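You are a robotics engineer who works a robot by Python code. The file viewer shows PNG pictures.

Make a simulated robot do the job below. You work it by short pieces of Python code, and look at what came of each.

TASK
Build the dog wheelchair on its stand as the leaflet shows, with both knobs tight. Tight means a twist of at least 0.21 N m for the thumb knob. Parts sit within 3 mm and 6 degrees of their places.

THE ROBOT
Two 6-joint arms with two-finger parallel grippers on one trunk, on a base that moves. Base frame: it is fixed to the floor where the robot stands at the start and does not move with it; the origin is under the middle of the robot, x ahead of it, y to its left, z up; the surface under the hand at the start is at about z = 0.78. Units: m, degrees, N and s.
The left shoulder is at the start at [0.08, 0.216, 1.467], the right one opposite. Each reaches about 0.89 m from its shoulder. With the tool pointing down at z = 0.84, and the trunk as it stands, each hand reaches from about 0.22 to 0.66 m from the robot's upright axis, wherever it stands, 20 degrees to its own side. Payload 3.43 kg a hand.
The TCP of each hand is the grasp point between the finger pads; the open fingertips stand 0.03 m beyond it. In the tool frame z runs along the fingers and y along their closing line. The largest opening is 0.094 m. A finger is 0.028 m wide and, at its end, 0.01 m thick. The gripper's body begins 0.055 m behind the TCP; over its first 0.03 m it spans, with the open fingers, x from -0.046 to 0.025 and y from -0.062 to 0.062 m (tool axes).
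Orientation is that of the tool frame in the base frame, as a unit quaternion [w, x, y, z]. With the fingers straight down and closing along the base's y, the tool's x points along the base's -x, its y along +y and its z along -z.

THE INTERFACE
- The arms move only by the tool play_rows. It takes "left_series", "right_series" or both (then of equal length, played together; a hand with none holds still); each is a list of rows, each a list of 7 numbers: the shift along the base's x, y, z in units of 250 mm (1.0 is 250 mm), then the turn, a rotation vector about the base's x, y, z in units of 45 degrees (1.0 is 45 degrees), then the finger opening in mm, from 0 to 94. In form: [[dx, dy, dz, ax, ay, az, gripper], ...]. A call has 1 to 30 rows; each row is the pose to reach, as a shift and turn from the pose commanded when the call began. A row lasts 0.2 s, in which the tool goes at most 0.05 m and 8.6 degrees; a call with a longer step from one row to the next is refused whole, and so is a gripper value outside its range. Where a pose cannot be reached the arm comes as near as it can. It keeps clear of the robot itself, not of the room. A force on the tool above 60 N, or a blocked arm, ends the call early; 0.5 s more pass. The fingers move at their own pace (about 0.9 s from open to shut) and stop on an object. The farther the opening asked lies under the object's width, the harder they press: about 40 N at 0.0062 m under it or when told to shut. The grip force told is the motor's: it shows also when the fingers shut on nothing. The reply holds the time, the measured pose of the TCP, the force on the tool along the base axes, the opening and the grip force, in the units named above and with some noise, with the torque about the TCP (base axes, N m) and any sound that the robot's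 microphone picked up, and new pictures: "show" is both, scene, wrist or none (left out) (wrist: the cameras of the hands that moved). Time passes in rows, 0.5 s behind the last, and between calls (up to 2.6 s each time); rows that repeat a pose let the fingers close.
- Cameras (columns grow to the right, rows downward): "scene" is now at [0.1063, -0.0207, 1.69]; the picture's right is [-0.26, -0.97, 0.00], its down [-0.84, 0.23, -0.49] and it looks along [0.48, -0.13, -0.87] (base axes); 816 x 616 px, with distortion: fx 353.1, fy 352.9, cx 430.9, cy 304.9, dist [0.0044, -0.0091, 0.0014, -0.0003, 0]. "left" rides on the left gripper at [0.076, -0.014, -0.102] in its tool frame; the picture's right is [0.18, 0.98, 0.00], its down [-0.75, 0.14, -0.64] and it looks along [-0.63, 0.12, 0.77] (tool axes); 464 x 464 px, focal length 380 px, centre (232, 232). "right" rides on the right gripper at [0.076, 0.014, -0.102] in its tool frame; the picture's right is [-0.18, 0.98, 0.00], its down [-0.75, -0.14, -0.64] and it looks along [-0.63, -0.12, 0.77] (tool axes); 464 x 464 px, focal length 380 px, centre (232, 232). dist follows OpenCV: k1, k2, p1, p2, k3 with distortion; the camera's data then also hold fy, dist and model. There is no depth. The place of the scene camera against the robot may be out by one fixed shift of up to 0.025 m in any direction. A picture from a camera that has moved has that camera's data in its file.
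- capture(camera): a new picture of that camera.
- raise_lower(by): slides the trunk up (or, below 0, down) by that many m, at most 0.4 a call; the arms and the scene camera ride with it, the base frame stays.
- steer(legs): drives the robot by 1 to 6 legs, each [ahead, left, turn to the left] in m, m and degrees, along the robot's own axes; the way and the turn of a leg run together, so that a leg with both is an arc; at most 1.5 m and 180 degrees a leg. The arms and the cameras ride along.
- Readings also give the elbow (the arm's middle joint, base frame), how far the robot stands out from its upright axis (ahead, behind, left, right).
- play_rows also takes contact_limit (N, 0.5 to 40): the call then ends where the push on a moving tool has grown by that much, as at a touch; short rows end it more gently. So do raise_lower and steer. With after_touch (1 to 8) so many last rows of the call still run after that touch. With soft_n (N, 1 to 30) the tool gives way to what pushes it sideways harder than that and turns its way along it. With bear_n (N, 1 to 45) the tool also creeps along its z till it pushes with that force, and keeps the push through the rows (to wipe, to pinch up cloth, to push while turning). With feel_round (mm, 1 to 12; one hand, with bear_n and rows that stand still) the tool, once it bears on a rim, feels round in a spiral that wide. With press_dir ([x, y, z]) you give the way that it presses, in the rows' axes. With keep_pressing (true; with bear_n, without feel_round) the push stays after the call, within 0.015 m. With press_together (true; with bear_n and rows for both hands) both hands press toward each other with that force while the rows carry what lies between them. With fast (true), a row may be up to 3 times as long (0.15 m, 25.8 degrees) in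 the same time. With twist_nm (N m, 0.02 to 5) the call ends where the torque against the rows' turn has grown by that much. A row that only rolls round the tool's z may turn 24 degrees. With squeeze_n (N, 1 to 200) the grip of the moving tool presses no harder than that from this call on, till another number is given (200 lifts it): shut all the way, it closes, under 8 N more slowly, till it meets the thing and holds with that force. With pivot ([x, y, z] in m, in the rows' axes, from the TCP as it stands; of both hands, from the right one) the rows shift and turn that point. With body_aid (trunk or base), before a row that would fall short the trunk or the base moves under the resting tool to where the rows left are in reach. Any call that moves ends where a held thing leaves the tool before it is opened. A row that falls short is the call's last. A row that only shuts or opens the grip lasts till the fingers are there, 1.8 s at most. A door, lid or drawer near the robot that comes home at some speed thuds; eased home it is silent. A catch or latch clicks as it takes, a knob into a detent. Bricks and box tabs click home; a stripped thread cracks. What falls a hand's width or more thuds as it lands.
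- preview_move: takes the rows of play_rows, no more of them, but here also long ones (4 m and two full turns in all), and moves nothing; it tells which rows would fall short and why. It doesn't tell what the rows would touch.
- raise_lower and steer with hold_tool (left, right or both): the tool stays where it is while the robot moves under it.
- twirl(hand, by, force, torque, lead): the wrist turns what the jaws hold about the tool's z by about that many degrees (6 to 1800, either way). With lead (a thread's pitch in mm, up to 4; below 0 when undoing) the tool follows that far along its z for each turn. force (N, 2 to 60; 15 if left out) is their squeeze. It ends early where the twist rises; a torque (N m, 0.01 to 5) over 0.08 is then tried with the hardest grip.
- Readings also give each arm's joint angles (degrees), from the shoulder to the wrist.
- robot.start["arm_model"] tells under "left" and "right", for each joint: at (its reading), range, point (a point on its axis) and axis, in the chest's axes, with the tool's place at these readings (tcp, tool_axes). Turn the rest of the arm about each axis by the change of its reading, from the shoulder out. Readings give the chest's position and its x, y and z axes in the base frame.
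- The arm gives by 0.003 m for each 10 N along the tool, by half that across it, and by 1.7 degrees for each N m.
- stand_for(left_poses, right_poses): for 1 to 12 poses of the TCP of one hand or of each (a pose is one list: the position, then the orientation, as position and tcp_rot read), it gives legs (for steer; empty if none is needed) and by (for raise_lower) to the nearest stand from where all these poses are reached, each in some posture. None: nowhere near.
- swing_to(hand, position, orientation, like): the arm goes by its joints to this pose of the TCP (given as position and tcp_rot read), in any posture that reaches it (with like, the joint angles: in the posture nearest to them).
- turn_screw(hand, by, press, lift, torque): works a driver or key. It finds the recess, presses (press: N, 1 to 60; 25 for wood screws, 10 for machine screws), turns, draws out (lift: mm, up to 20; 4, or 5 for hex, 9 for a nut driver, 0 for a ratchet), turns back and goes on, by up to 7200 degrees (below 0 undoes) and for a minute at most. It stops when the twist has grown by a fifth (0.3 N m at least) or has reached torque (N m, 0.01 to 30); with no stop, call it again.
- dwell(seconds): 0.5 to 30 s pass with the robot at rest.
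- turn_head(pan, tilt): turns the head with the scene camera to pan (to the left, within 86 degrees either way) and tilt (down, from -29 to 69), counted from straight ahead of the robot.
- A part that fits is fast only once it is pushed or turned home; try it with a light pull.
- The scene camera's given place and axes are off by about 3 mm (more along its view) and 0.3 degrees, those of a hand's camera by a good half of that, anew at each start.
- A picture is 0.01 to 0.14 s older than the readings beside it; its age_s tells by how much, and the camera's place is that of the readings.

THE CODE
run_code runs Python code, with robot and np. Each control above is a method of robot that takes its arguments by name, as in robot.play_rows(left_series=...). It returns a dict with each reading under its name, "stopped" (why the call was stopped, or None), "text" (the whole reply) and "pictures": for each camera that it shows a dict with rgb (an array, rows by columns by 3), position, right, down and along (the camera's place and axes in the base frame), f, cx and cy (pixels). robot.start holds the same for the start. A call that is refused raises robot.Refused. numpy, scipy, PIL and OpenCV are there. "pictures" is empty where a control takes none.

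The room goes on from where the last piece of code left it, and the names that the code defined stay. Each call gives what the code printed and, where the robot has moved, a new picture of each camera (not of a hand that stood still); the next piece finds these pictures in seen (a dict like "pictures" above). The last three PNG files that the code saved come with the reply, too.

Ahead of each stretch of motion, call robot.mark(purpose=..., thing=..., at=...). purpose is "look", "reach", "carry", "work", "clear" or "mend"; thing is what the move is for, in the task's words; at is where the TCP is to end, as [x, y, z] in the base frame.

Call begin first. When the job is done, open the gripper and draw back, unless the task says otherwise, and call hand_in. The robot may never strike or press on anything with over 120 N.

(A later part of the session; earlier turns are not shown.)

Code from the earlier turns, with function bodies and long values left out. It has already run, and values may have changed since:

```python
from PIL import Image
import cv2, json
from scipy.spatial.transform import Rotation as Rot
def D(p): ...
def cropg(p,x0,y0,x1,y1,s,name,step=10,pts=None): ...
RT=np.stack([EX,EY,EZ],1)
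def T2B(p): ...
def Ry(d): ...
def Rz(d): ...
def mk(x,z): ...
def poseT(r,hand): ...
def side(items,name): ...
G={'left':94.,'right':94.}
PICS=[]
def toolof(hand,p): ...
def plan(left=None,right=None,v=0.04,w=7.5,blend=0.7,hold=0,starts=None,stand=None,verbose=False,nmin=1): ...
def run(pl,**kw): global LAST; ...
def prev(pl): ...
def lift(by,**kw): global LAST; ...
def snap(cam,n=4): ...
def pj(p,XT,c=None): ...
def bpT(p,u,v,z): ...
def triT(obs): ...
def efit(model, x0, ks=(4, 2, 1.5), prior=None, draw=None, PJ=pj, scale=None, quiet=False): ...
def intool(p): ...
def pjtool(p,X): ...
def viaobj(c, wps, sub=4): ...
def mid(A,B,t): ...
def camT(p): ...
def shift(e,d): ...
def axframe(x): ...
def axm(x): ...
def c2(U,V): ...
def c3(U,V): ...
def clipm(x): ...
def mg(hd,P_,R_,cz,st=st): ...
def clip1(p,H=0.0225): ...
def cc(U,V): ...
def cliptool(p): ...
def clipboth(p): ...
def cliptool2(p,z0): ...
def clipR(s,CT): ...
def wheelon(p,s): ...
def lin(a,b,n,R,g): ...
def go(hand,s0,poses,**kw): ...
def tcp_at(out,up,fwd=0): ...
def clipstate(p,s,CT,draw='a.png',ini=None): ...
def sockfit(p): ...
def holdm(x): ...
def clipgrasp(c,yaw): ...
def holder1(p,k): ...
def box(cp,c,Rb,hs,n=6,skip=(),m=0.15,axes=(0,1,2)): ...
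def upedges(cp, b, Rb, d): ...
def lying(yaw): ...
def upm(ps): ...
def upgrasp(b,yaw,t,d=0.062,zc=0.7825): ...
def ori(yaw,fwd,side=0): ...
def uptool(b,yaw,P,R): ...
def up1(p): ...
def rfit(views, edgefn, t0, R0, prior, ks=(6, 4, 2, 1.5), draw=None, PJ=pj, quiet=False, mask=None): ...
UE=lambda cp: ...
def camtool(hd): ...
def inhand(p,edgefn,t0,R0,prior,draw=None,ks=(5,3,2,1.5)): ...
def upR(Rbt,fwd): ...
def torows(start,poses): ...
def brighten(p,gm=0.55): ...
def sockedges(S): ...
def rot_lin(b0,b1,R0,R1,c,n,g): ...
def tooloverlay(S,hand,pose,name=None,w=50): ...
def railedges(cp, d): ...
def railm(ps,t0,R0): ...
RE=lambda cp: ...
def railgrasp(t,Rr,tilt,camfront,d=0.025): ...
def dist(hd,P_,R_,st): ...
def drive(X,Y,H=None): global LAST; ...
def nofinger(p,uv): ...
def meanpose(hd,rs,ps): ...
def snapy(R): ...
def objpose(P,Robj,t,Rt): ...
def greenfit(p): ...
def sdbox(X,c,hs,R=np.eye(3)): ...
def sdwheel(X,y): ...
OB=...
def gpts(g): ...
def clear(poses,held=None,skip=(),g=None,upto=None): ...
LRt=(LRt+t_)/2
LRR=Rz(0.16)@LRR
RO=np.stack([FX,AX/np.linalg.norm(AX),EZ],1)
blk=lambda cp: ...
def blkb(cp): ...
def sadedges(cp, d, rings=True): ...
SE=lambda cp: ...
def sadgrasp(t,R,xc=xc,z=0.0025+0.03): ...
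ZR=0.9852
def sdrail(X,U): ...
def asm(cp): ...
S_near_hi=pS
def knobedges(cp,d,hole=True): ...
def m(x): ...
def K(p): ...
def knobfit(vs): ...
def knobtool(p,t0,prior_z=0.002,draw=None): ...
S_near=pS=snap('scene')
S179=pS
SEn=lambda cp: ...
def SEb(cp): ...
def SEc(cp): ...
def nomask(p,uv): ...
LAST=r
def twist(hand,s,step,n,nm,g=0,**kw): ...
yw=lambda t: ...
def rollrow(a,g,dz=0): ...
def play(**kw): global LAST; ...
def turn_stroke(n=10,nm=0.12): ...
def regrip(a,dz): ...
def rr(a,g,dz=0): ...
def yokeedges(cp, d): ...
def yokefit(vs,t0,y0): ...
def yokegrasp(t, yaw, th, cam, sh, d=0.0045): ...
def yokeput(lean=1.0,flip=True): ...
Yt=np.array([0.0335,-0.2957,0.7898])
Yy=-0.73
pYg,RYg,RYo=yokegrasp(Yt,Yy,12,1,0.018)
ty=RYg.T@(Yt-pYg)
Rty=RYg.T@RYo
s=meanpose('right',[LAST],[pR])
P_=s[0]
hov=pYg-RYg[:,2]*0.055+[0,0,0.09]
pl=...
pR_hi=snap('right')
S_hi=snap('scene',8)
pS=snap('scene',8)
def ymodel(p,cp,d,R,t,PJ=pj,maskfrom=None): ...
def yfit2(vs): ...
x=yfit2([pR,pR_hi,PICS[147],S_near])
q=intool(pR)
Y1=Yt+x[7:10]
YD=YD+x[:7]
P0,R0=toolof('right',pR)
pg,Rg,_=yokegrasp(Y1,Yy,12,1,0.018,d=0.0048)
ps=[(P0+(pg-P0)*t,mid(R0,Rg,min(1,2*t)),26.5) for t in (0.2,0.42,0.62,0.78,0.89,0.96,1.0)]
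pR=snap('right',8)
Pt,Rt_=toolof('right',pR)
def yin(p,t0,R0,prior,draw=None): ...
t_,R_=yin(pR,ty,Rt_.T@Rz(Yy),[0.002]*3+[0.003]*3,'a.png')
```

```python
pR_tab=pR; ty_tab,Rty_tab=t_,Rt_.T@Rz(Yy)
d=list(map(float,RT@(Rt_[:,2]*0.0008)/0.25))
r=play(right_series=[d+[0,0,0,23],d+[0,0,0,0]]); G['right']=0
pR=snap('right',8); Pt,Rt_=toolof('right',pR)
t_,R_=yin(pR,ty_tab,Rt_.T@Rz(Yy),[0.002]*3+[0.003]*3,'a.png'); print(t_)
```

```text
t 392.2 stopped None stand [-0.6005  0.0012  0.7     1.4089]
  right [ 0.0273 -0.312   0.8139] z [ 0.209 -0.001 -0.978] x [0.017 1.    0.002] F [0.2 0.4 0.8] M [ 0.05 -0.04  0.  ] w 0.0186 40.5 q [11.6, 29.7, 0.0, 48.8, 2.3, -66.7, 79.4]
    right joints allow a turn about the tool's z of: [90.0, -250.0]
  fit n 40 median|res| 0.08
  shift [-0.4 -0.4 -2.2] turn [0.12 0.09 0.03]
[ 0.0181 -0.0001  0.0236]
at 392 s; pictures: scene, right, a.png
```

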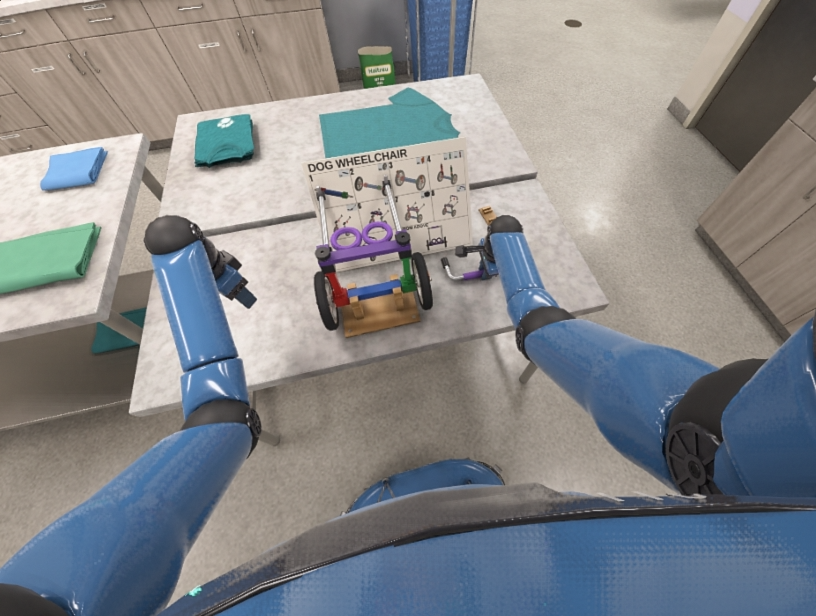

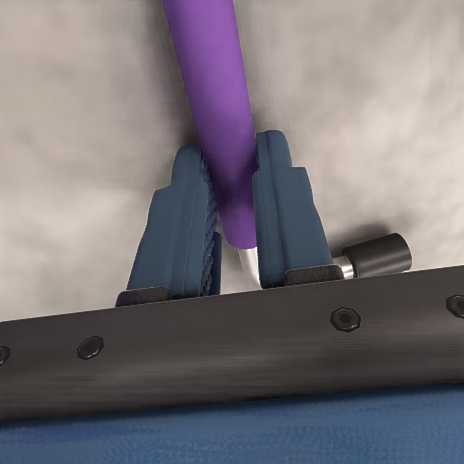

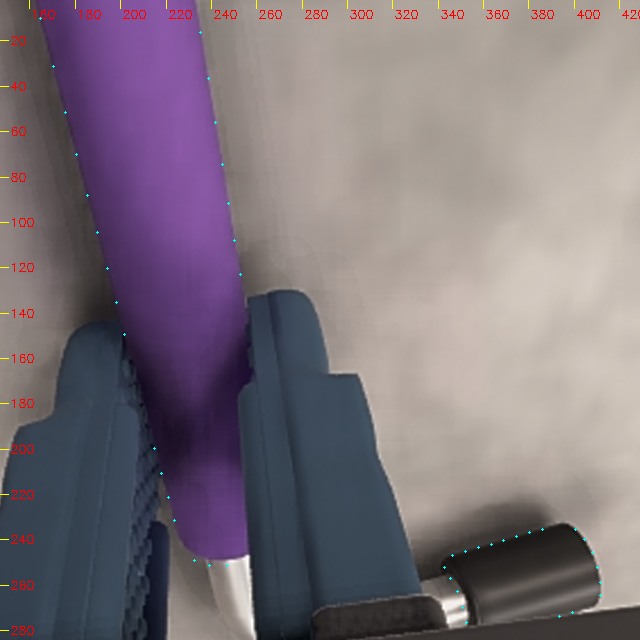

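```python
ty=np.array([0.0182,0,0.0241]); Rty=Rt_.T@Rz(Yy); pR_g=pR
S392=snap('scene',10)
def railfront(cp):
    e=RE(cp); k=e[0][:,0]>0.06; return tuple(a[k] for a in e)
for nm,U in (('L',[0.0053,0.0866]),('R',[0.0043,-0.0836])):
    t_,R_=rfit([(p,camT(p)) for p in (S_hi,S392)],railfront,[*U,0.9852],RO@Ry(0.8),[0.0003,0.0005,0.0002,1e-4,0.02,0.02],ks=(2,1.5,1.5),draw=nm+'.png'); print(nm,t_,t_+R_@[0.2303,0,0.0141])
# close views of a peg
L_=[]
for i,p in enumerate(PICS):
    if p['cam']=='scene': continue
    for nm,c in (('Lt',LRt+LRR@[0.23,0,0.025]),('Lm',[0.235,0.085,1.008]),('Rm',[0.234,-0.0855,1.008])):
        if nm=='Lt' and p.get('t',0)>122 or nm=='Lm' and p.get('t',0)<132 or nm=='Rm' and p.get('t',0)<141: continue
        d=np.array(c)-camT(p)
        if d@(RT.T@np.array(p['along']))<0.05: continue
        uv=pj(p,np.array([c]))
        if 8<uv[0,0]<456 and 8<uv[0,1]<456 and nofinger(p,uv)[0]: L_.append((round(np.linalg.norm(d),2),i,nm,uv[0].round(0)))
L_.sort(key=lambda a:a[0]); print(L_)
side([(brighten(PICS[a[1]],0.7),a[3][0],a[3][1],int(0.035*380/a[0])) for a in L_[:9]],'c.png')
```

```text
fit n 93 median|res| 0.31
  shift mm [ 0.  -0.6 -0. ] turn deg [-0.    0.46  0.65]
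L [0.0053 0.086  0.9852] [0.2359 0.0869 0.9942]
  fit n 87 median|res| 0.12
  shift mm [ 0.  1. -0.] turn deg [-0.    0.97 -0.5 ]
R [ 0.0043 -0.0826  0.9852] [ 0.2349 -0.0863  0.9922]
[(np.float64(0.38), 72, 'Lt', array([396., 193.])), (np.float64(0.51), 37, 'Lt', array([347., 272.])), (np.float64(0.51), 38, 'Lt', array([348., 273.])), (np.float64(0.52), 36, 'Lt', array([345., 267.]))]
at 392 s; pictures: L.png, R.png, c.png
```

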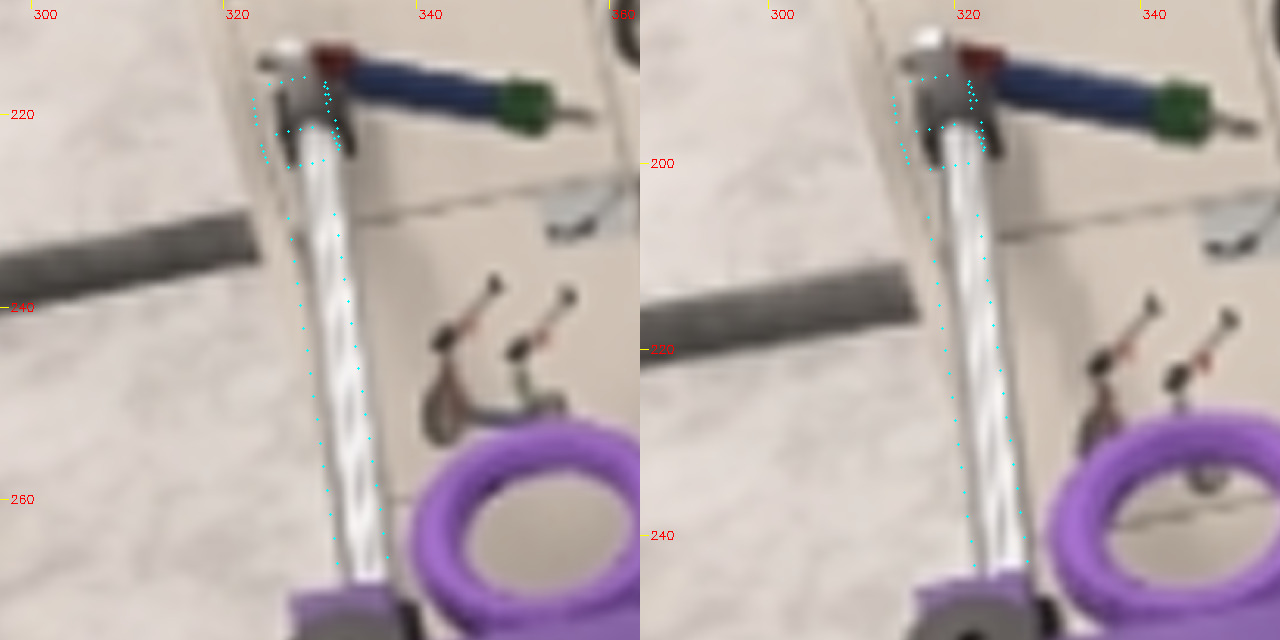

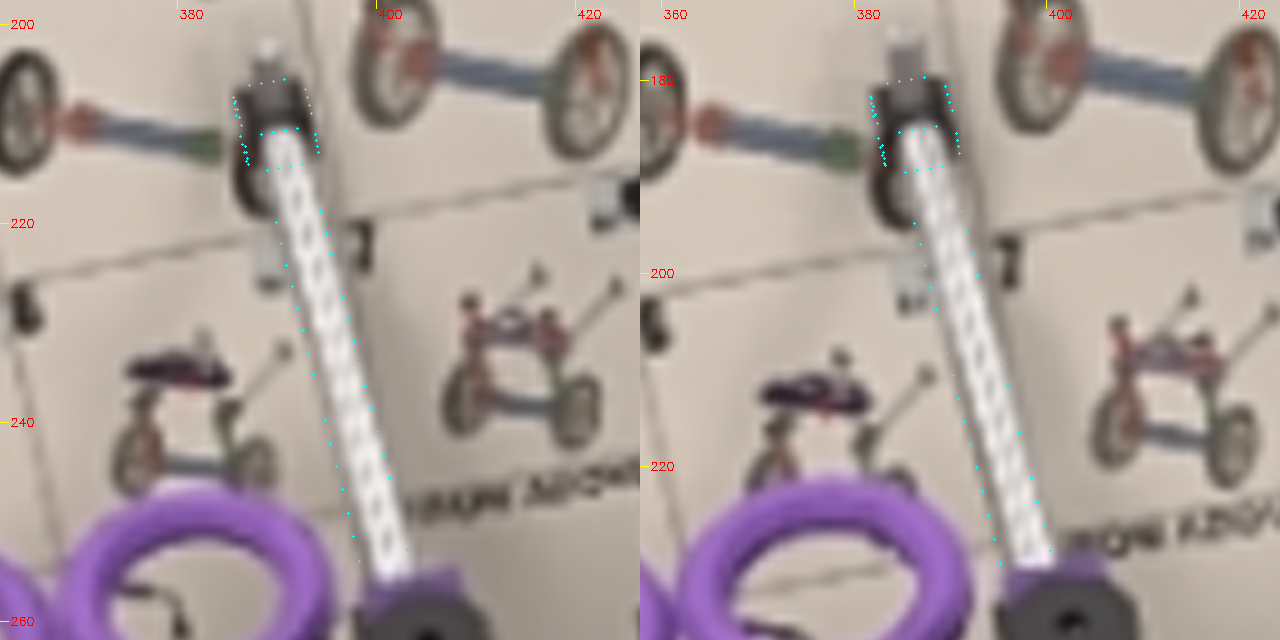

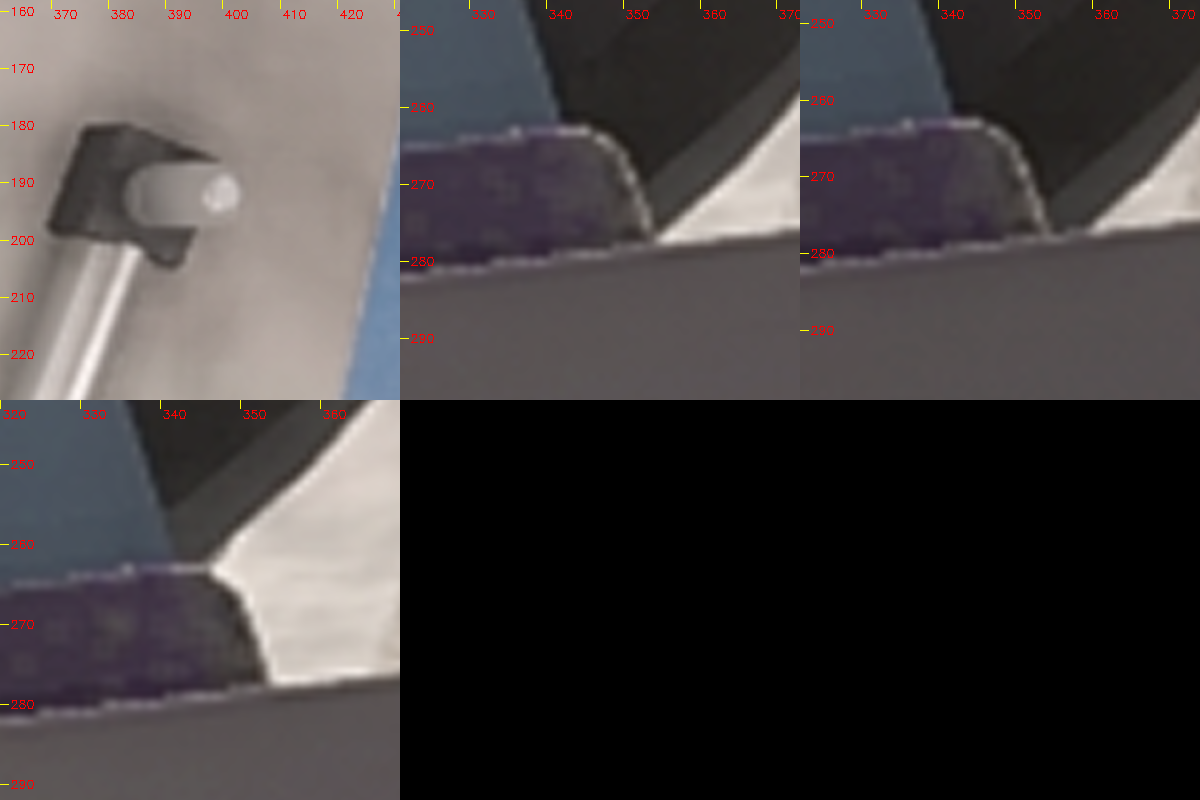

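```python
vs=[S179,S_near_hi,S_near,S_hi,S392]
def pegpts(c): 
    c=np.array(c); return np.array([c+[0,0,0.0],c+[0,0,0.021]]+[c+[i*0.01,j*0.01,0] for i in (1,-1) for j in (1,-1)]+[c+[-0.01,j*0.01,-0.0134] for j in (1,-1)])
rows=[]
for c in ([0.2355,0.083,0.994],[0.2345,-0.087,0.994]):
    ims=[]
    for p in vs:
        uv=pj(p,pegpts(c)); u,v=uv[0].round()
        ims.append(cropg(p,u-10,v-12,u+10,v+10,16,None,step=5,pts=uv))
    rows.append(np.hstack(ims))
Image.fromarray(np.vstack(rows)).save('a.png')
```

```text
at 392 s; pictures: a.png
```

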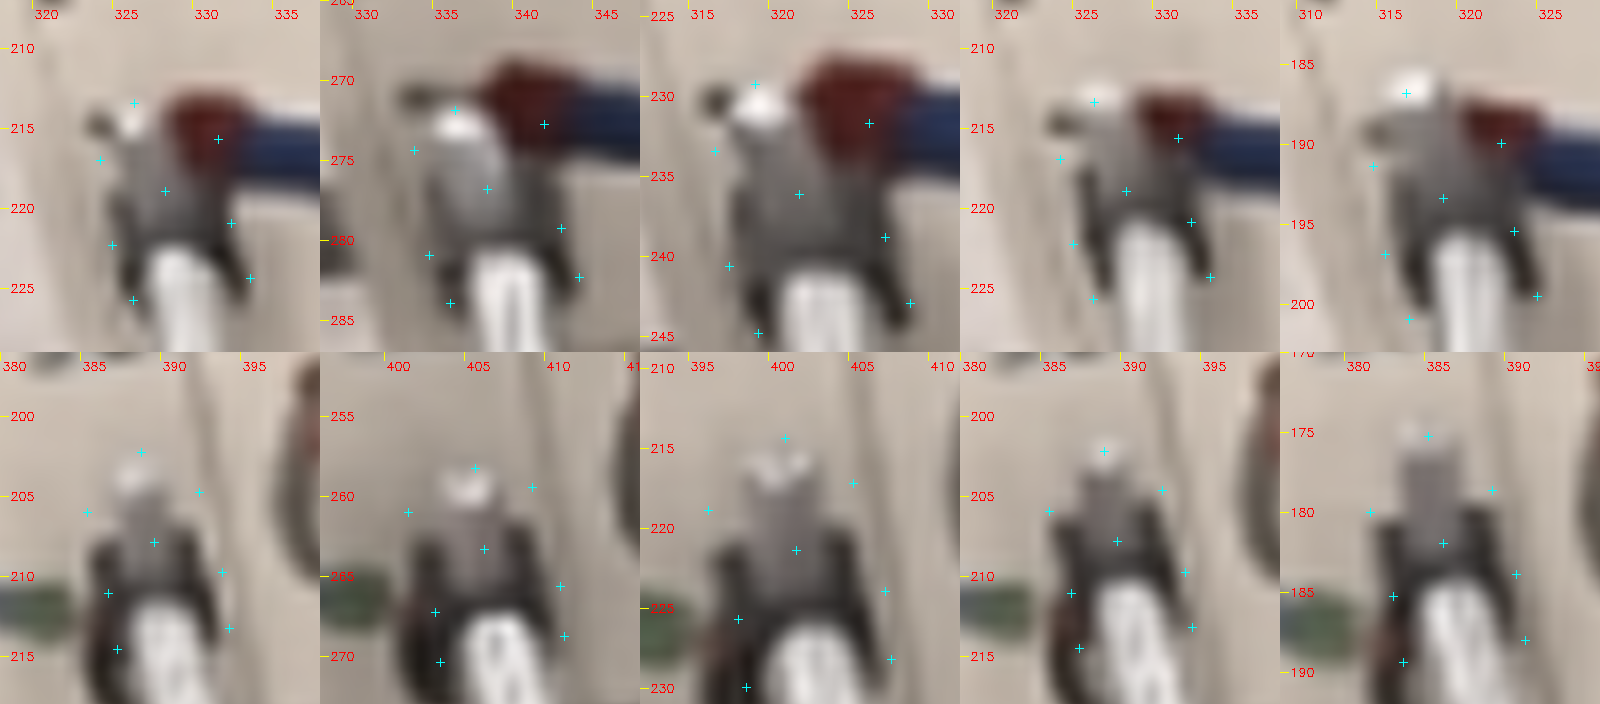

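```python
PL_=np.array([0.2357,0.0823,1.015]); PR_=np.array([0.2345,-0.0862,1.015]); PGc=(PL_+PR_)/2
YP=np.array([[0,y,0] for y in np.linspace(-0.085,0.085,18)]+[[x,s*0.085,0] for s in (1,-1) for x in np.linspace(0,0.074,9)])
YP=np.vstack([YP+o for o in ([0,0,0.0097],[0,0,-0.0097],[0,0.0097,0],[0,-0.0097,0])]+[np.array([[-0.0098,y,0] for y in np.linspace(-0.05,0.05,6)])])
def sdrail(X,U):
    Q=(X-np.r_[U,ZR])@(RO@Rz(-0.4)@Ry(1.3))
    return np.minimum.reduce([sdbox(Q,[0.0133,0,0.0126],[0.0266,0.0137,0.0126]),sdbox(Q,[0.13,0,0.007],[0.11,0.0065,0.007]),sdbox(Q,[0.23,0,0.007],[0.01,0.01,0.007]),sdbox(Q,[0.23,0,0.024],[0.0055,0.0055,0.011])])
OB['Lrail']=lambda X:sdrail(X,[0.0053,0.0862]); OB['Rrail']=lambda X:sdrail(X,[0.0043,-0.0832]); OB.pop('yoke',None)
Rob=RO@Ry(1.1)@mk([0,0,-1],[-1,0,0]); Rp=Rob@Rty.T
s=meanpose('right',[LAST],[pR]); b0=s[0]+s[1]@ty; print(b0)
gtop=PGc-Rob[:,0]*(YD[4]+0.008); print(gtop)
wy=viaobj(ty,[(b0,s[1],0),(b0+[0,0,0.035],s[1],0,0.02),(np.array([0.055,-0.30,0.95]),ori(-35,26),0),(np.array([0.12,-0.26,1.07]),ori(30,50),0),(np.array([0.195,-0.12,1.125]),ori(80,72),0),(gtop+[-0.004,-0.014,0.014],Rp,0,0.03),(gtop,Rp,0,0.012)],sub=3)
pl=plan(right=wy,starts={'right':s},w=8.0,verbose=True); prev(pl); clear(pl['right'][1][3:],YP@Rty.T+ty,g=19)
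```

```text
[ 0.0326 -0.2941  0.7912]
[ 0.2367 -0.002   1.0969]
    0 [ 0.0273 -0.3123  0.8212] [ 12.  28.   0.  53.   2. -69.  79.] elbow [-0.32 -0.25  1.11]
    1 [ 0.0277 -0.3123  0.8389] [ 12.  27.   0.  58.   2. -73.  79.] elbow [-0.32 -0.25  1.1 ]
    2 [ 0.0298 -0.3124  0.8575] [ 12.  26.   0.  62.   2. -76.  76.] elbow [-0.33 -0.25  1.1 ]
    3 [ 0.0339 -0.3125  0.8751] [ 11.  26.   0.  67.   2. -77.  69.] elbow [-0.33 -0.25  1.1 ]
    4 [ 0.0382 -0.3126  0.8926] [ 11.  25.   0.  70.   1. -79.  62.] elbow [-0.33 -0.25  1.1 ]
    5 [ 0.0425 -0.3124  0.9101] [ 11.  25.   0.  74.   2. -80.  54.] elbow [-0.34 -0.25  1.09]
    6 [ 0.0467 -0.3121  0.9275] [ 11.  24.   0.  77.   2. -81.  47.] elbow [-0.34 -0.25  1.09]
    7 [ 0.0506 -0.3116  0.9449] [ 11.  24.   0.  80.   3. -82.  39.] elbow [-0.34 -0.25  1.09]
    8 [ 0.0545 -0.3108  0.9622] [ 12.  24.   0.  82.   4. -82.  31.] elbow [-0.34 -0.25  1.09]
    9 [ 0.0592 -0.3082  0.9787] [ 11.  24.   0.  85.   4. -83.  24.] elbow [-0.34 -0.25  1.09]
    10 [ 0.0653 -0.3026  0.9936] [ 10.  24.   0.  87.   3. -82.  18.] elbow [-0.34 -0.24  1.09]
    11 [ 0.072  -0.2956  1.0079] [  9.  24.   0.  89.   2. -81.  12.] elbow [-0.34 -0.24  1.09]
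    12 [ 0.0786 -0.2886  1.0219] [  8.  24.   0.  90.   1. -80.   6.] elbow [-0.34 -0.24  1.09]
    13 [ 0.0848 -0.2817  1.0356] [  7.  24.   0.  92.   1. -79.  -1.] elbow [-0.34 -0.23  1.09]
    14 [ 0.0908 -0.2748  1.0491] [  7.  24.   0.  93.   0. -77.  -7.] elbow [-0.34 -0.23  1.09]
    15 [ 0.0966 -0.2682  1.0624] [  6.  24.   0.  95.   1. -76. -14.] elbow [-0.34 -0.23  1.09]
    16 [ 0.1022 -0.2617  1.0753] [  6.  24.   0.  96.   1. -74. -21.] elbow [-0.34 -0.23  1.09]
    17 [ 0.1079 -0.2545  1.0878] [  5.  24.   0.  96.   2. -73. -28.] elbow [-0.34 -0.23  1.09]
    18 [ 0.1146 -0.2421  1.098 ] [  4.  24.   0.  97.   2. -70. -34.] elbow [-0.33 -0.22  1.09]
    19 [ 0.1228 -0.2224  1.1052] [  1.  24.   0.  96.  -1. -67. -39.] elbow [-0.33 -0.21  1.09]
    20 [ 0.1315 -0.2005  1.1111] [ -2.  25.   0.  95.  -5. -63. -43.] elbow [-0.33 -0.21  1.1 ]
    21 [ 0.1403 -0.1789  1.1167] [ -4.  25.   0.  94.  -8. -59. -47.] elbow [-0.33 -0.2   1.1 ]
    22 [ 0.149  -0.1576  1.122 ] [ -7.  26.   0.  92. -11. -55. -51.] elbow [-0.33 -0.19  1.1 ]
    23 [ 0.1579 -0.1367  1.1271] [ -9.  26.   0.  90. -14. -51. -55.] elbow [-0.33 -0.18  1.1 ]
    24 [ 0.1669 -0.1158  1.1314] [-11.  27.   0.  87. -16. -46. -59.] elbow [-0.32 -0.17  1.1 ]
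    25 [ 0.176  -0.0926  1.1324] [-13.  29.   0.  84. -20. -43. -61.] elbow [-0.32 -0.16  1.11]
    26 [ 0.1854 -0.0663  1.1289] [-16.  31.   0.  79. -25. -39. -58.] elbow [-0.31 -0.15  1.12]
    27 [ 0.1948 -0.0392  1.124 ] [-18.  33.   0.  73. -32. -36. -54.] elbow [-0.3  -0.14  1.13]
    28 [ 0.2036 -0.0138  1.1187] [-20.  36.   0.  67. -39. -34. -48.] elbow [-0.29 -0.13  1.14]
    29 [0.2096 0.0041 1.1122] [-22.  38.   0.  61. -46. -32. -43.] elbow [-0.29 -0.12  1.15]
    30 [0.2125 0.0135 1.1051] [-23.  39.   0.  57. -50. -31. -39.] elbow [-0.28 -0.11  1.15]
    31 [0.2133 0.0164 1.1024] [-23.  40.   0.  56. -51. -30. -37.] elbow [-0.28 -0.11  1.15]
 check right rows 32 min margin 32.1 max step 7.7 elbow z 1.09 unreach [] end q [-23.  40.   0.  56. -51. -30. -37.]
every row is in reach
 clearance {('held', 'Lrail'): (0.0088, 28), ('held', 'Rrail'): (0.0087, 28)}
at 392 s; pictures: scene
```

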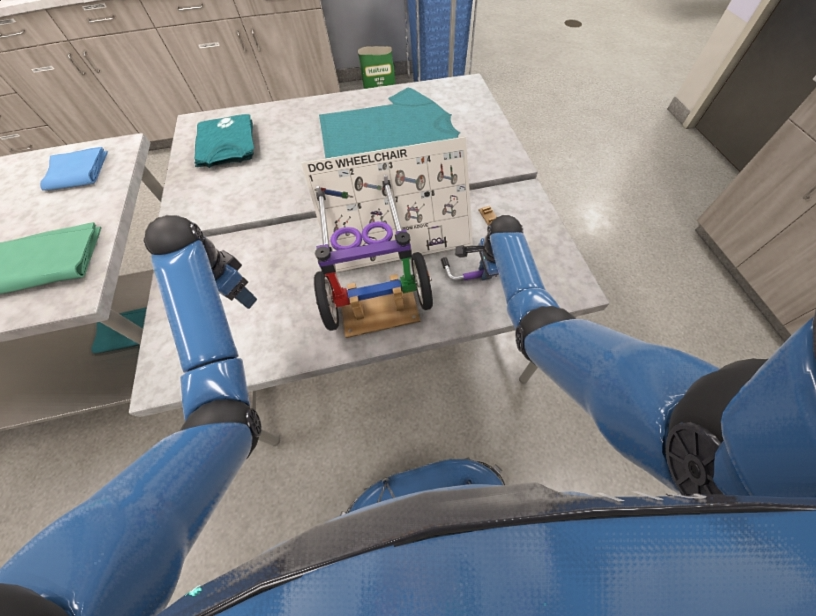

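```python
gtop=PGc-Rob[:,0]*(YD[4]+0.010)
wy=viaobj(ty,[(b0,s[1],0),(b0+[0,0,0.035],s[1],0,0.024),(np.array([0.055,-0.30,0.95]),ori(-35,26),0),(np.array([0.12,-0.26,1.07]),ori(30,50),0),(np.array([0.195,-0.12,1.125]),ori(80,72),0),(gtop+[-0.004,-0.014,0.012],Rp,0,0.035),(gtop,Rp,0,0.015)],sub=3)
pl=plan(right=wy,starts={'right':s},w=8.45); prev(pl); clear(pl['right'][1][3:],YP@Rty.T+ty,g=19)
robot.mark(purpose='carry',thing='yoke',at=list(map(float,T2B(pl['right'][1][-1][0]-[0,0,0.031]))))
r=run(pl)
pR=snap('right',8); pS=snap('scene',10)
t_,R_=yin(pR,ty,Rty,[0.001]*3+[0.005]*3,'a.png'); print(t_)
cropg(pS,300,150,420,240,9,'b.png',step=10)
cropg(brighten(pR,0.7),320,190,464,290,8,'c.png',step=10,pts=pj(pR,np.array([PL_,PL_-[0,0,0.021]])))
```

```text
check right rows 29 min margin 32.1 max step 8.3 elbow z 1.09 unreach [] end q [-23.  40.   0.  56. -51. -30. -38.]
every row is in reach
 clearance {('held', 'Lrail'): (0.0107, 25), ('held', 'Rrail'): (0.0106, 25)}
t 398.5 stopped None stand [-0.6005  0.0012  0.7     1.4089]
  right [0.2122 0.0176 1.1001] z [ 0.973 -0.013 -0.231] x [-0.014 -1.     0.   ] F [-1.2 -0.7 -0.5] M [ 0.    0.02 -0.02] w 0.0186 40.3 q [-22.9, 40.4, 0.0, 54.4, -52.8, -30.3, -35.4]
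right joints allow a turn about the tool's z of: [200.0, -130.0]
  fit n 36 median|res| 0.10
  shift [-0.3 -0.2 -0.2] turn [0.02 0.15 0.15]
[ 0.0179 -0.0002  0.0239]
at 398 s; pictures: scene, right, a.png, b.png, c.png
```

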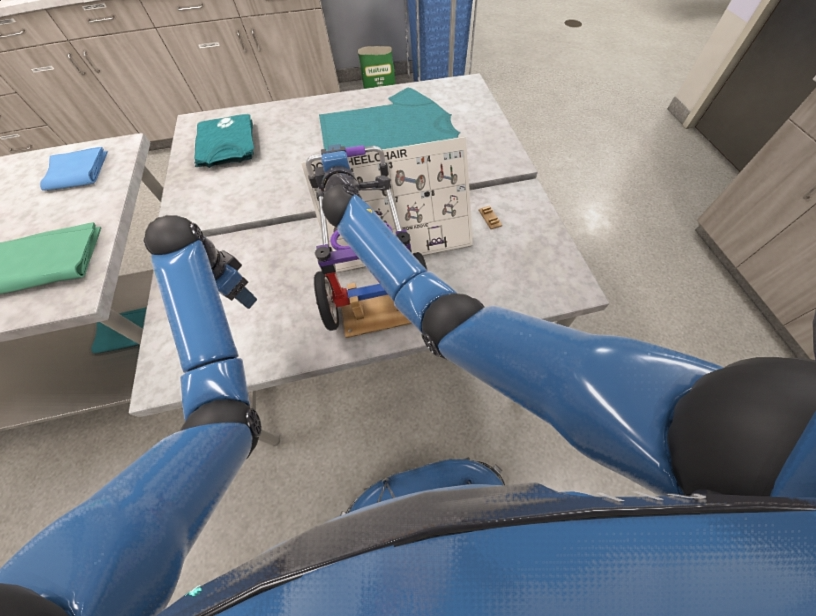

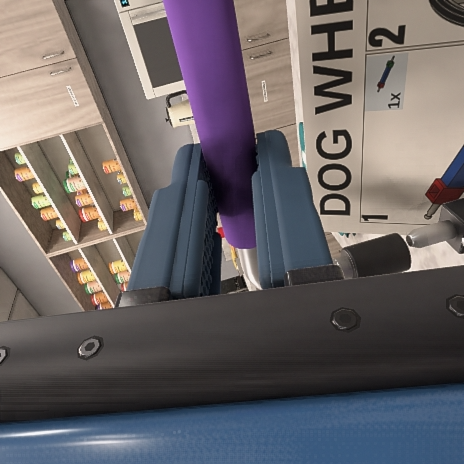

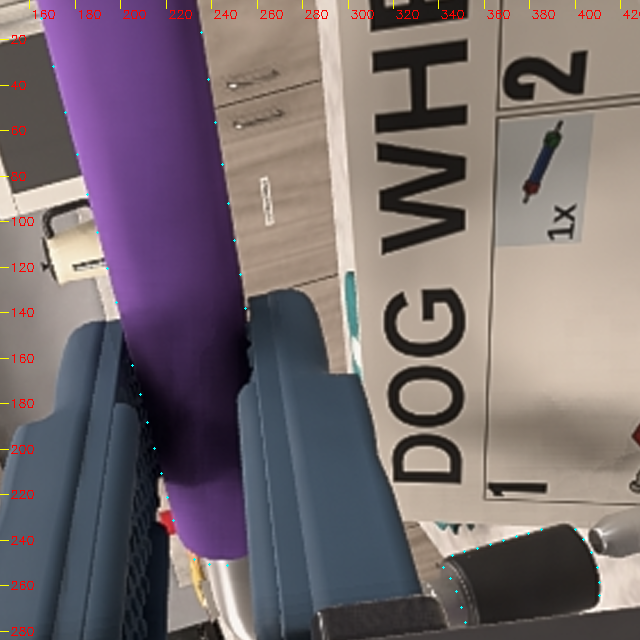

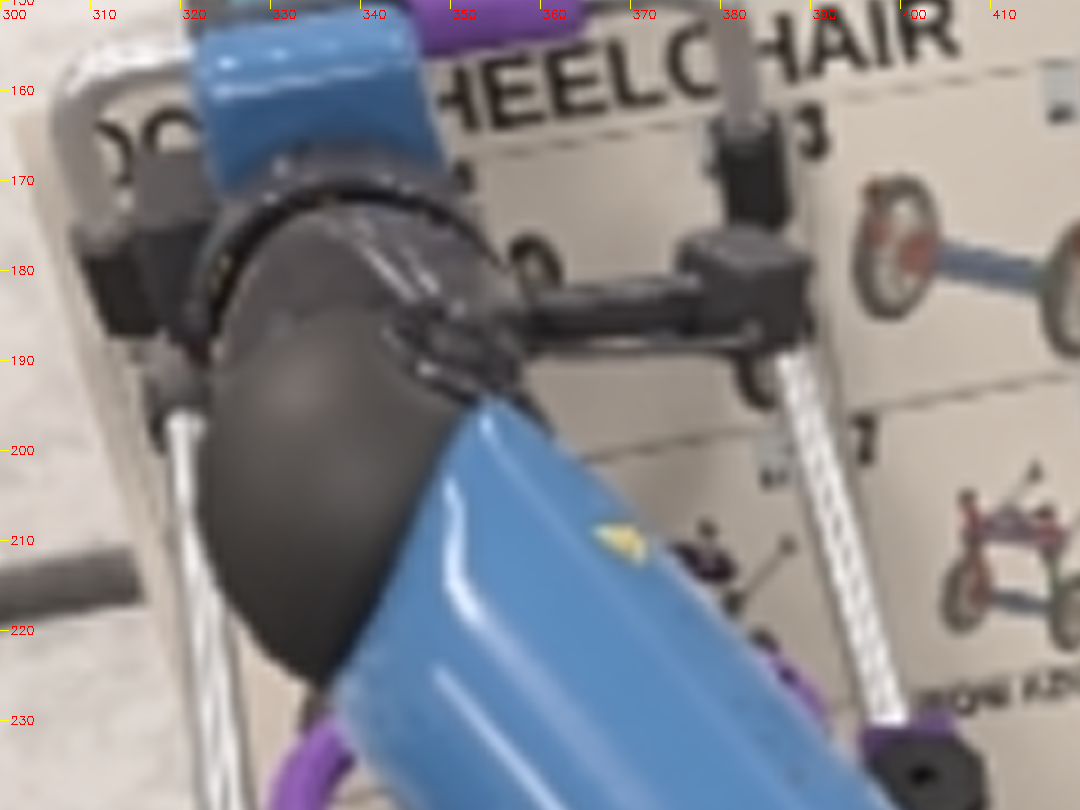

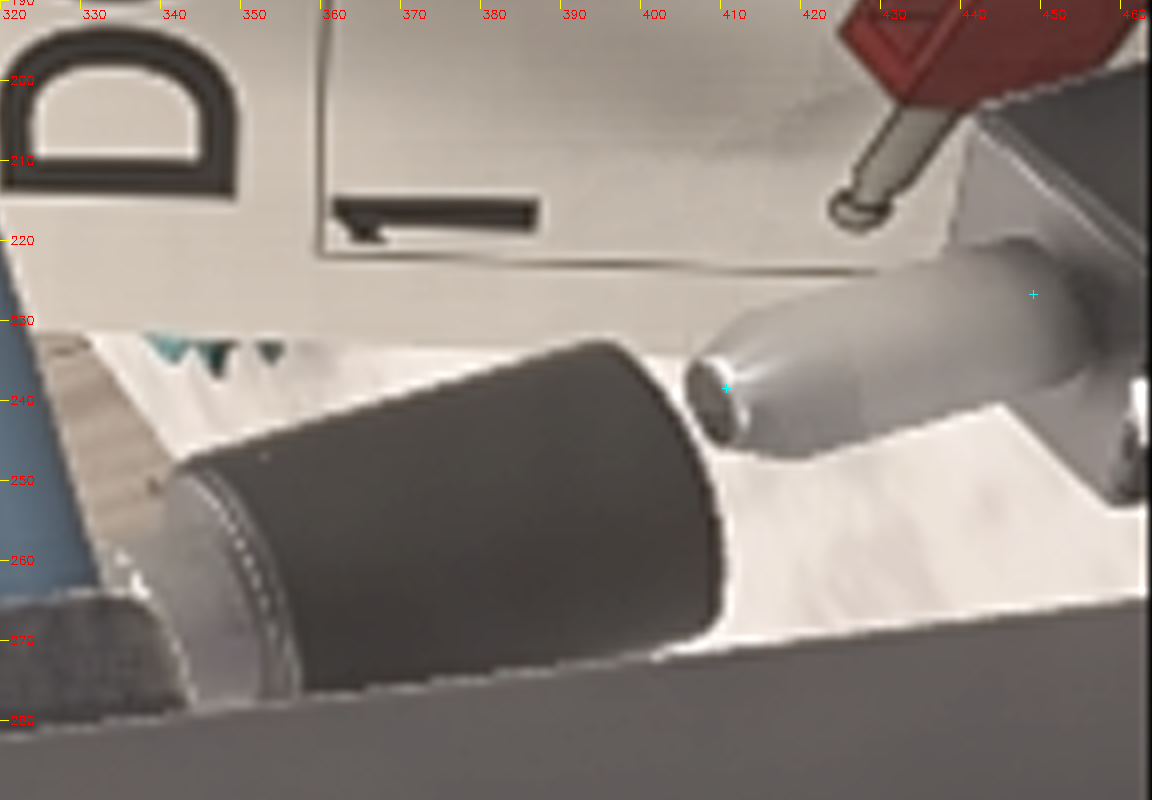

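```python
ty,Rty=t_,R_
Pc,Rc_=toolof('right',pR); Pr,Rr_=poseT(LAST,'right')
for nm,(P_,Q_) in (('cam',(Pc,Rc_)),('read',(Pr,Rr_))):
    print(nm,[(P_+Q_@(ty+Rty@[YD[4],y,0])).round(4) for y in (-YD[2],YD[2])],Rot.from_matrix(Q_@Rty@Rob.T).as_rotvec(degrees=True).round(2))
X,e=triT([(pR,409.6,240.3),(S392,317.25,186.6),(S_hi,326.5,213.2)]); print('peg tip',X,e)
for z in (1.014,1.015,1.016,1.017): print(bpT(pR,409.6,240.3,z))
b=Pc+Rc_@ty; Ry_=Rc_@Rty
def sock(cp):
    e=yokeedges(cp,YD); k=e[0][:,0]>0.02; return tuple(a[k] for a in e)
t2,R2=rfit([(pS,camT(pS))],sock,b,Ry_,[1e-5]*3+[1e-5]*3,ks=(1.5,),draw='a.png')
pts=np.array([b+Ry_@[xx,y,0] for y in (-YD[2],YD[2]) for xx in (YD[3],YD[4])]+[PL_,PR_]); uv=pj(pS,pts); print(uv)
e_=sock(Ry_.T@(camT(pS)-b)); uv2=pj(pS,e_[0]@Ry_.T+b)
Image.fromarray(np.hstack([cropg(brighten(pS,0.7),303,168,328,200,24,None,step=5,pts=np.vstack([uv2,uv[4:]])),cropg(brighten(pS,0.7),372,155,397,187,24,None,step=5,pts=np.vstack([uv2,uv[4:]]))])).save('a.png')
```

```text
cam [array([0.2335, 0.0863, 1.0221]), array([ 0.2311, -0.0839,  1.0223])] [-0.07  0.21 -0.41]
read [array([0.2351, 0.0843, 1.0207]), array([ 0.2321, -0.0858,  1.0211])] [-0.11  0.17 -0.61]
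peg tip [0.2346 0.0821 1.0163] [[0.2, 0.0], [-0.1, -0.0], [0.1, -0.0]]
[0.2377 0.0855 1.014 ]
[0.2364 0.0841 1.015 ]
[0.2351 0.0826 1.016 ]
[0.2338 0.0812 1.017 ]
  fit n 50 median|res| 0.38
  shift mm [ 0. -0.  0.] turn deg [-0. -0. -0.]
[[311.0452 175.0068]
 [314.7322 185.2733]
 [382.4411 163.5785]
 [383.9511 173.9539]
 [317.124  186.6829]
 [384.9527 175.2809]]
at 398 s; pictures: a.png
```

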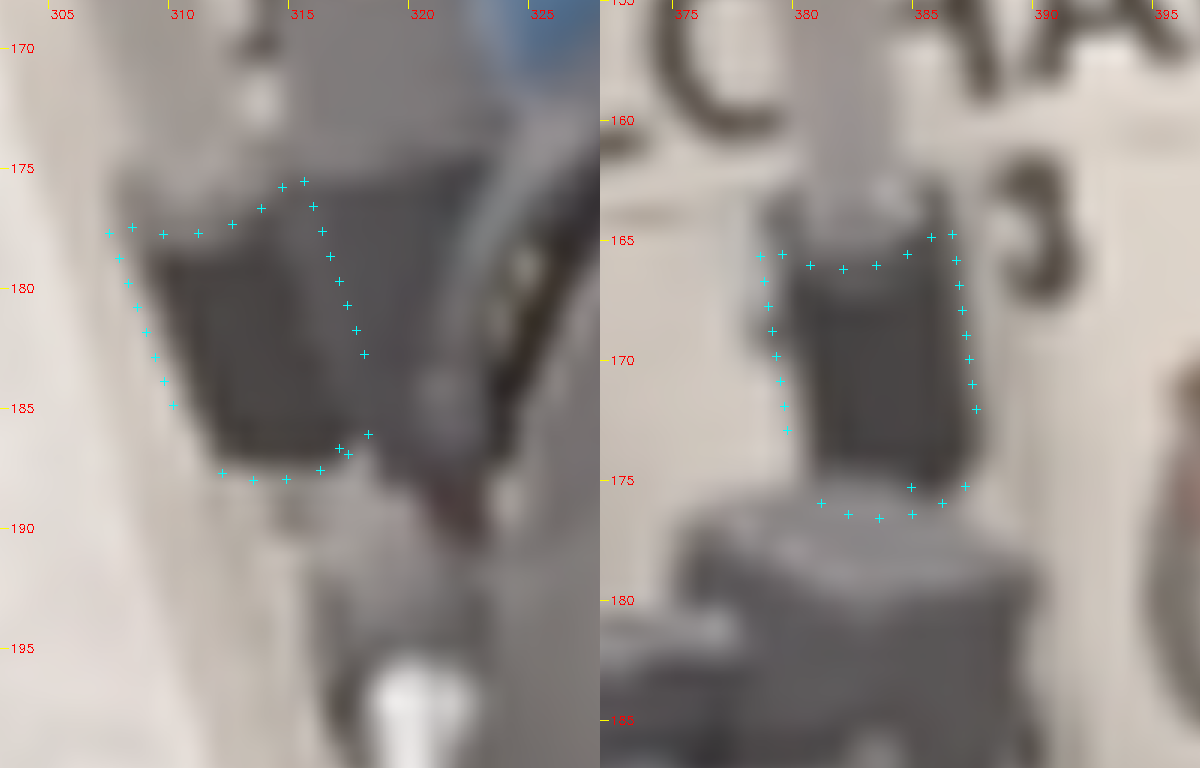

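```python
cy=ty+Rty@[YD[4],0,0]; b0=Pc+Rc_@cy; R1_=Rz(0.35)@Rc_
b1=b0+[0.0023,-0.0022,-0.003]; dn=np.array([-0.02,0,-1.0])
ps=rot_lin(b0,b1,Rc_,R1_,cy,2,0)+rot_lin(b1,b1+dn*0.029,R1_,R1_,cy,20,0)
robot.mark(purpose='work',thing='yoke',at=list(map(float,T2B(ps[-1][0]))))
r=go('right',(Pc,Rc_),ps,contact_limit=4)
P_,R_=poseT(r,'right'); print('socket bottoms',P_+R_@cy)
pR=snap('right',8); pS=snap('scene',8); cropg(brighten(pR,0.7),320,190,464,290,8,'c.png',step=10)
cropg(pS,300,150,420,240,9,'b.png',step=10)
```

```text
t 401.7 stopped stopped in row 14 (right hand): the force on the tool changed by as much as was asked; the commanded pose now lies on the row's line, as far along as the tool got stand [-0.6004  0.0012  0.7     1.4089]
  right [0.2143 0.0146 1.0872] z [ 0.975 -0.005 -0.224] x [-0.004 -1.     0.003] F [ 0.6 -1.  -0.4] M [ 0.   -0.01 -0.03] w 0.0186 39.6 q [-22.4, 40.7, 0.0, 51.1, -57.1, -27.6, -30.7]
right joints allow a turn about the tool's z of: [200.0, -140.0] | heard: pop, pop | stopped in row 14 (right hand): the force on the tool changed by as much as was asked; the commanded pose now lies on the row's line, as far along as the tool got
socket bottoms [ 0.2365 -0.0038  1.0082]
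at 402 s; pictures: scene, right, c.png, b.png
```

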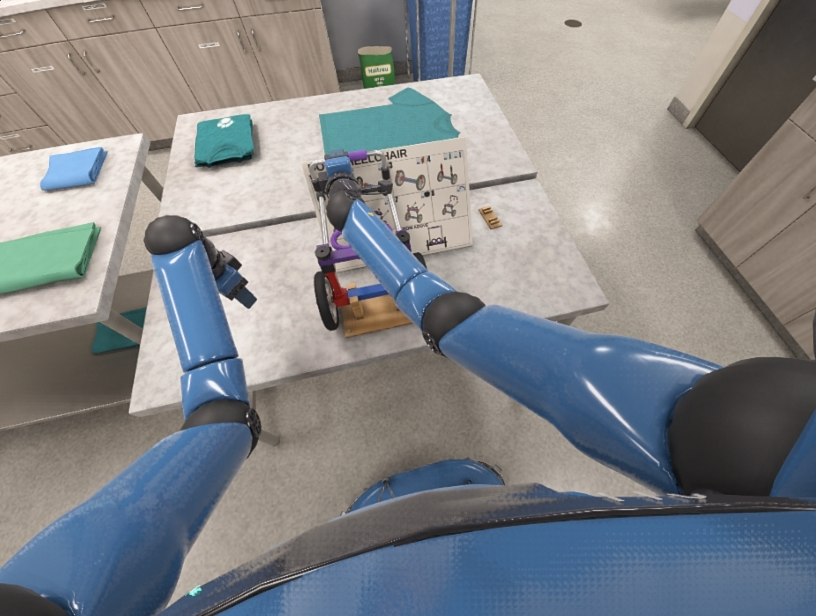

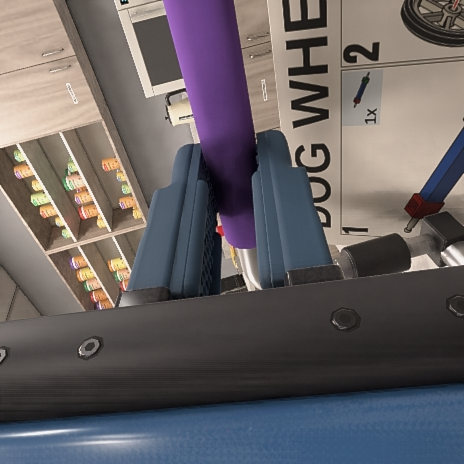

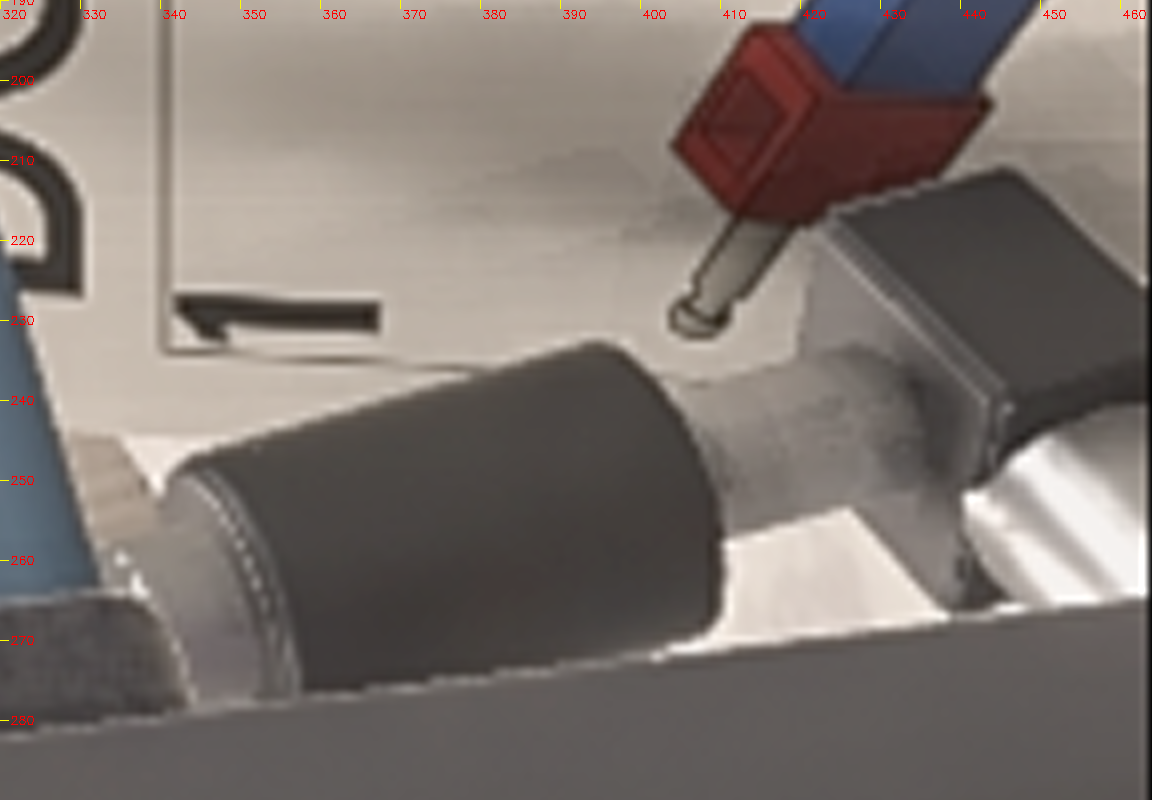

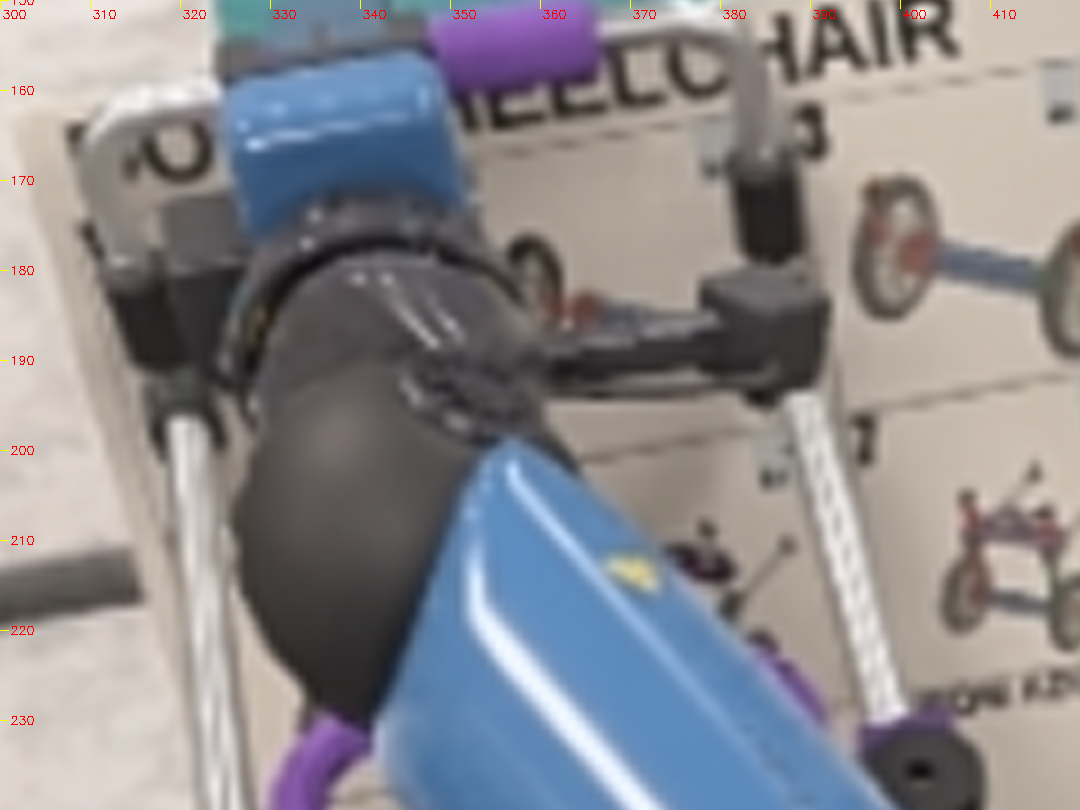

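```python
pR_p=pR; pS_p=pS
df=np.clip(128+3*(pS['rgb'].astype(float)-S392['rgb']),0,255).astype(np.uint8)
Image.fromarray(np.hstack([cropg(S392,305,170,440,345,4.5,None,step=20),cropg(pS,305,170,440,345,4.5,None,step=20),cropg(df,305,170,440,345,4.5,None,step=20)])).save('a.png')
Pc,Rc_=toolof('right',pR); print('socket L',Pc+Rc_@(ty+Rty@[YD[4],-YD[2],0]))
pRb=[p for p in PICS if p['cam']=='right' and abs(p.get('t',0)-398.5)<0.3][-1]
# same features in the two hand pictures: leaflet corner of box 1, axle pin in the drawing, corner of the end block
print('leaflet box corner',triT([(pRb,359.8,222.0),(pR,340.5,233.8)]))
print('scene+hand',triT([(pRb,359.8,222.0),(pR,340.5,233.8),(S392,310.3,174.7)]))
cropg(S392,300,160,345,205,16,'b.png',step=5)
for z in (0.989,0.990,0.991,0.992): print(z,bpT(pR,422.3,217.3,z),bpT(pR,445.5,240.5,z))
for z in (0.993,0.994,0.995): print(z,bpT(pRb,441.5,204,z))
```

```text
socket L [0.2349 0.0815 1.0085]
leaflet box corner (array([0.2818, 0.1034, 1.0182]), [[-0.2, -0.3], [0.2, 0.3]])
scene+hand (array([0.2713, 0.0934, 1.0237]), [[-0.0, -1.0], [-0.9, 0.5], [-0.0, 0.2]])
0.989 [0.247  0.0753 0.989 ] [0.2282 0.0763 0.989 ]
0.99 [0.2458 0.074  0.99  ] [0.2272 0.075  0.99  ]
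0.991 [0.2445 0.0728 0.991 ] [0.2261 0.0737 0.991 ]
0.992 [0.2433 0.0715 0.992 ] [0.225  0.0725 0.992 ]
0.993 [0.2449 0.0743 0.993 ]
0.994 [0.2438 0.0732 0.994 ]
0.995 [0.2426 0.0721 0.995 ]
at 402 s; pictures: a.png, b.png
```

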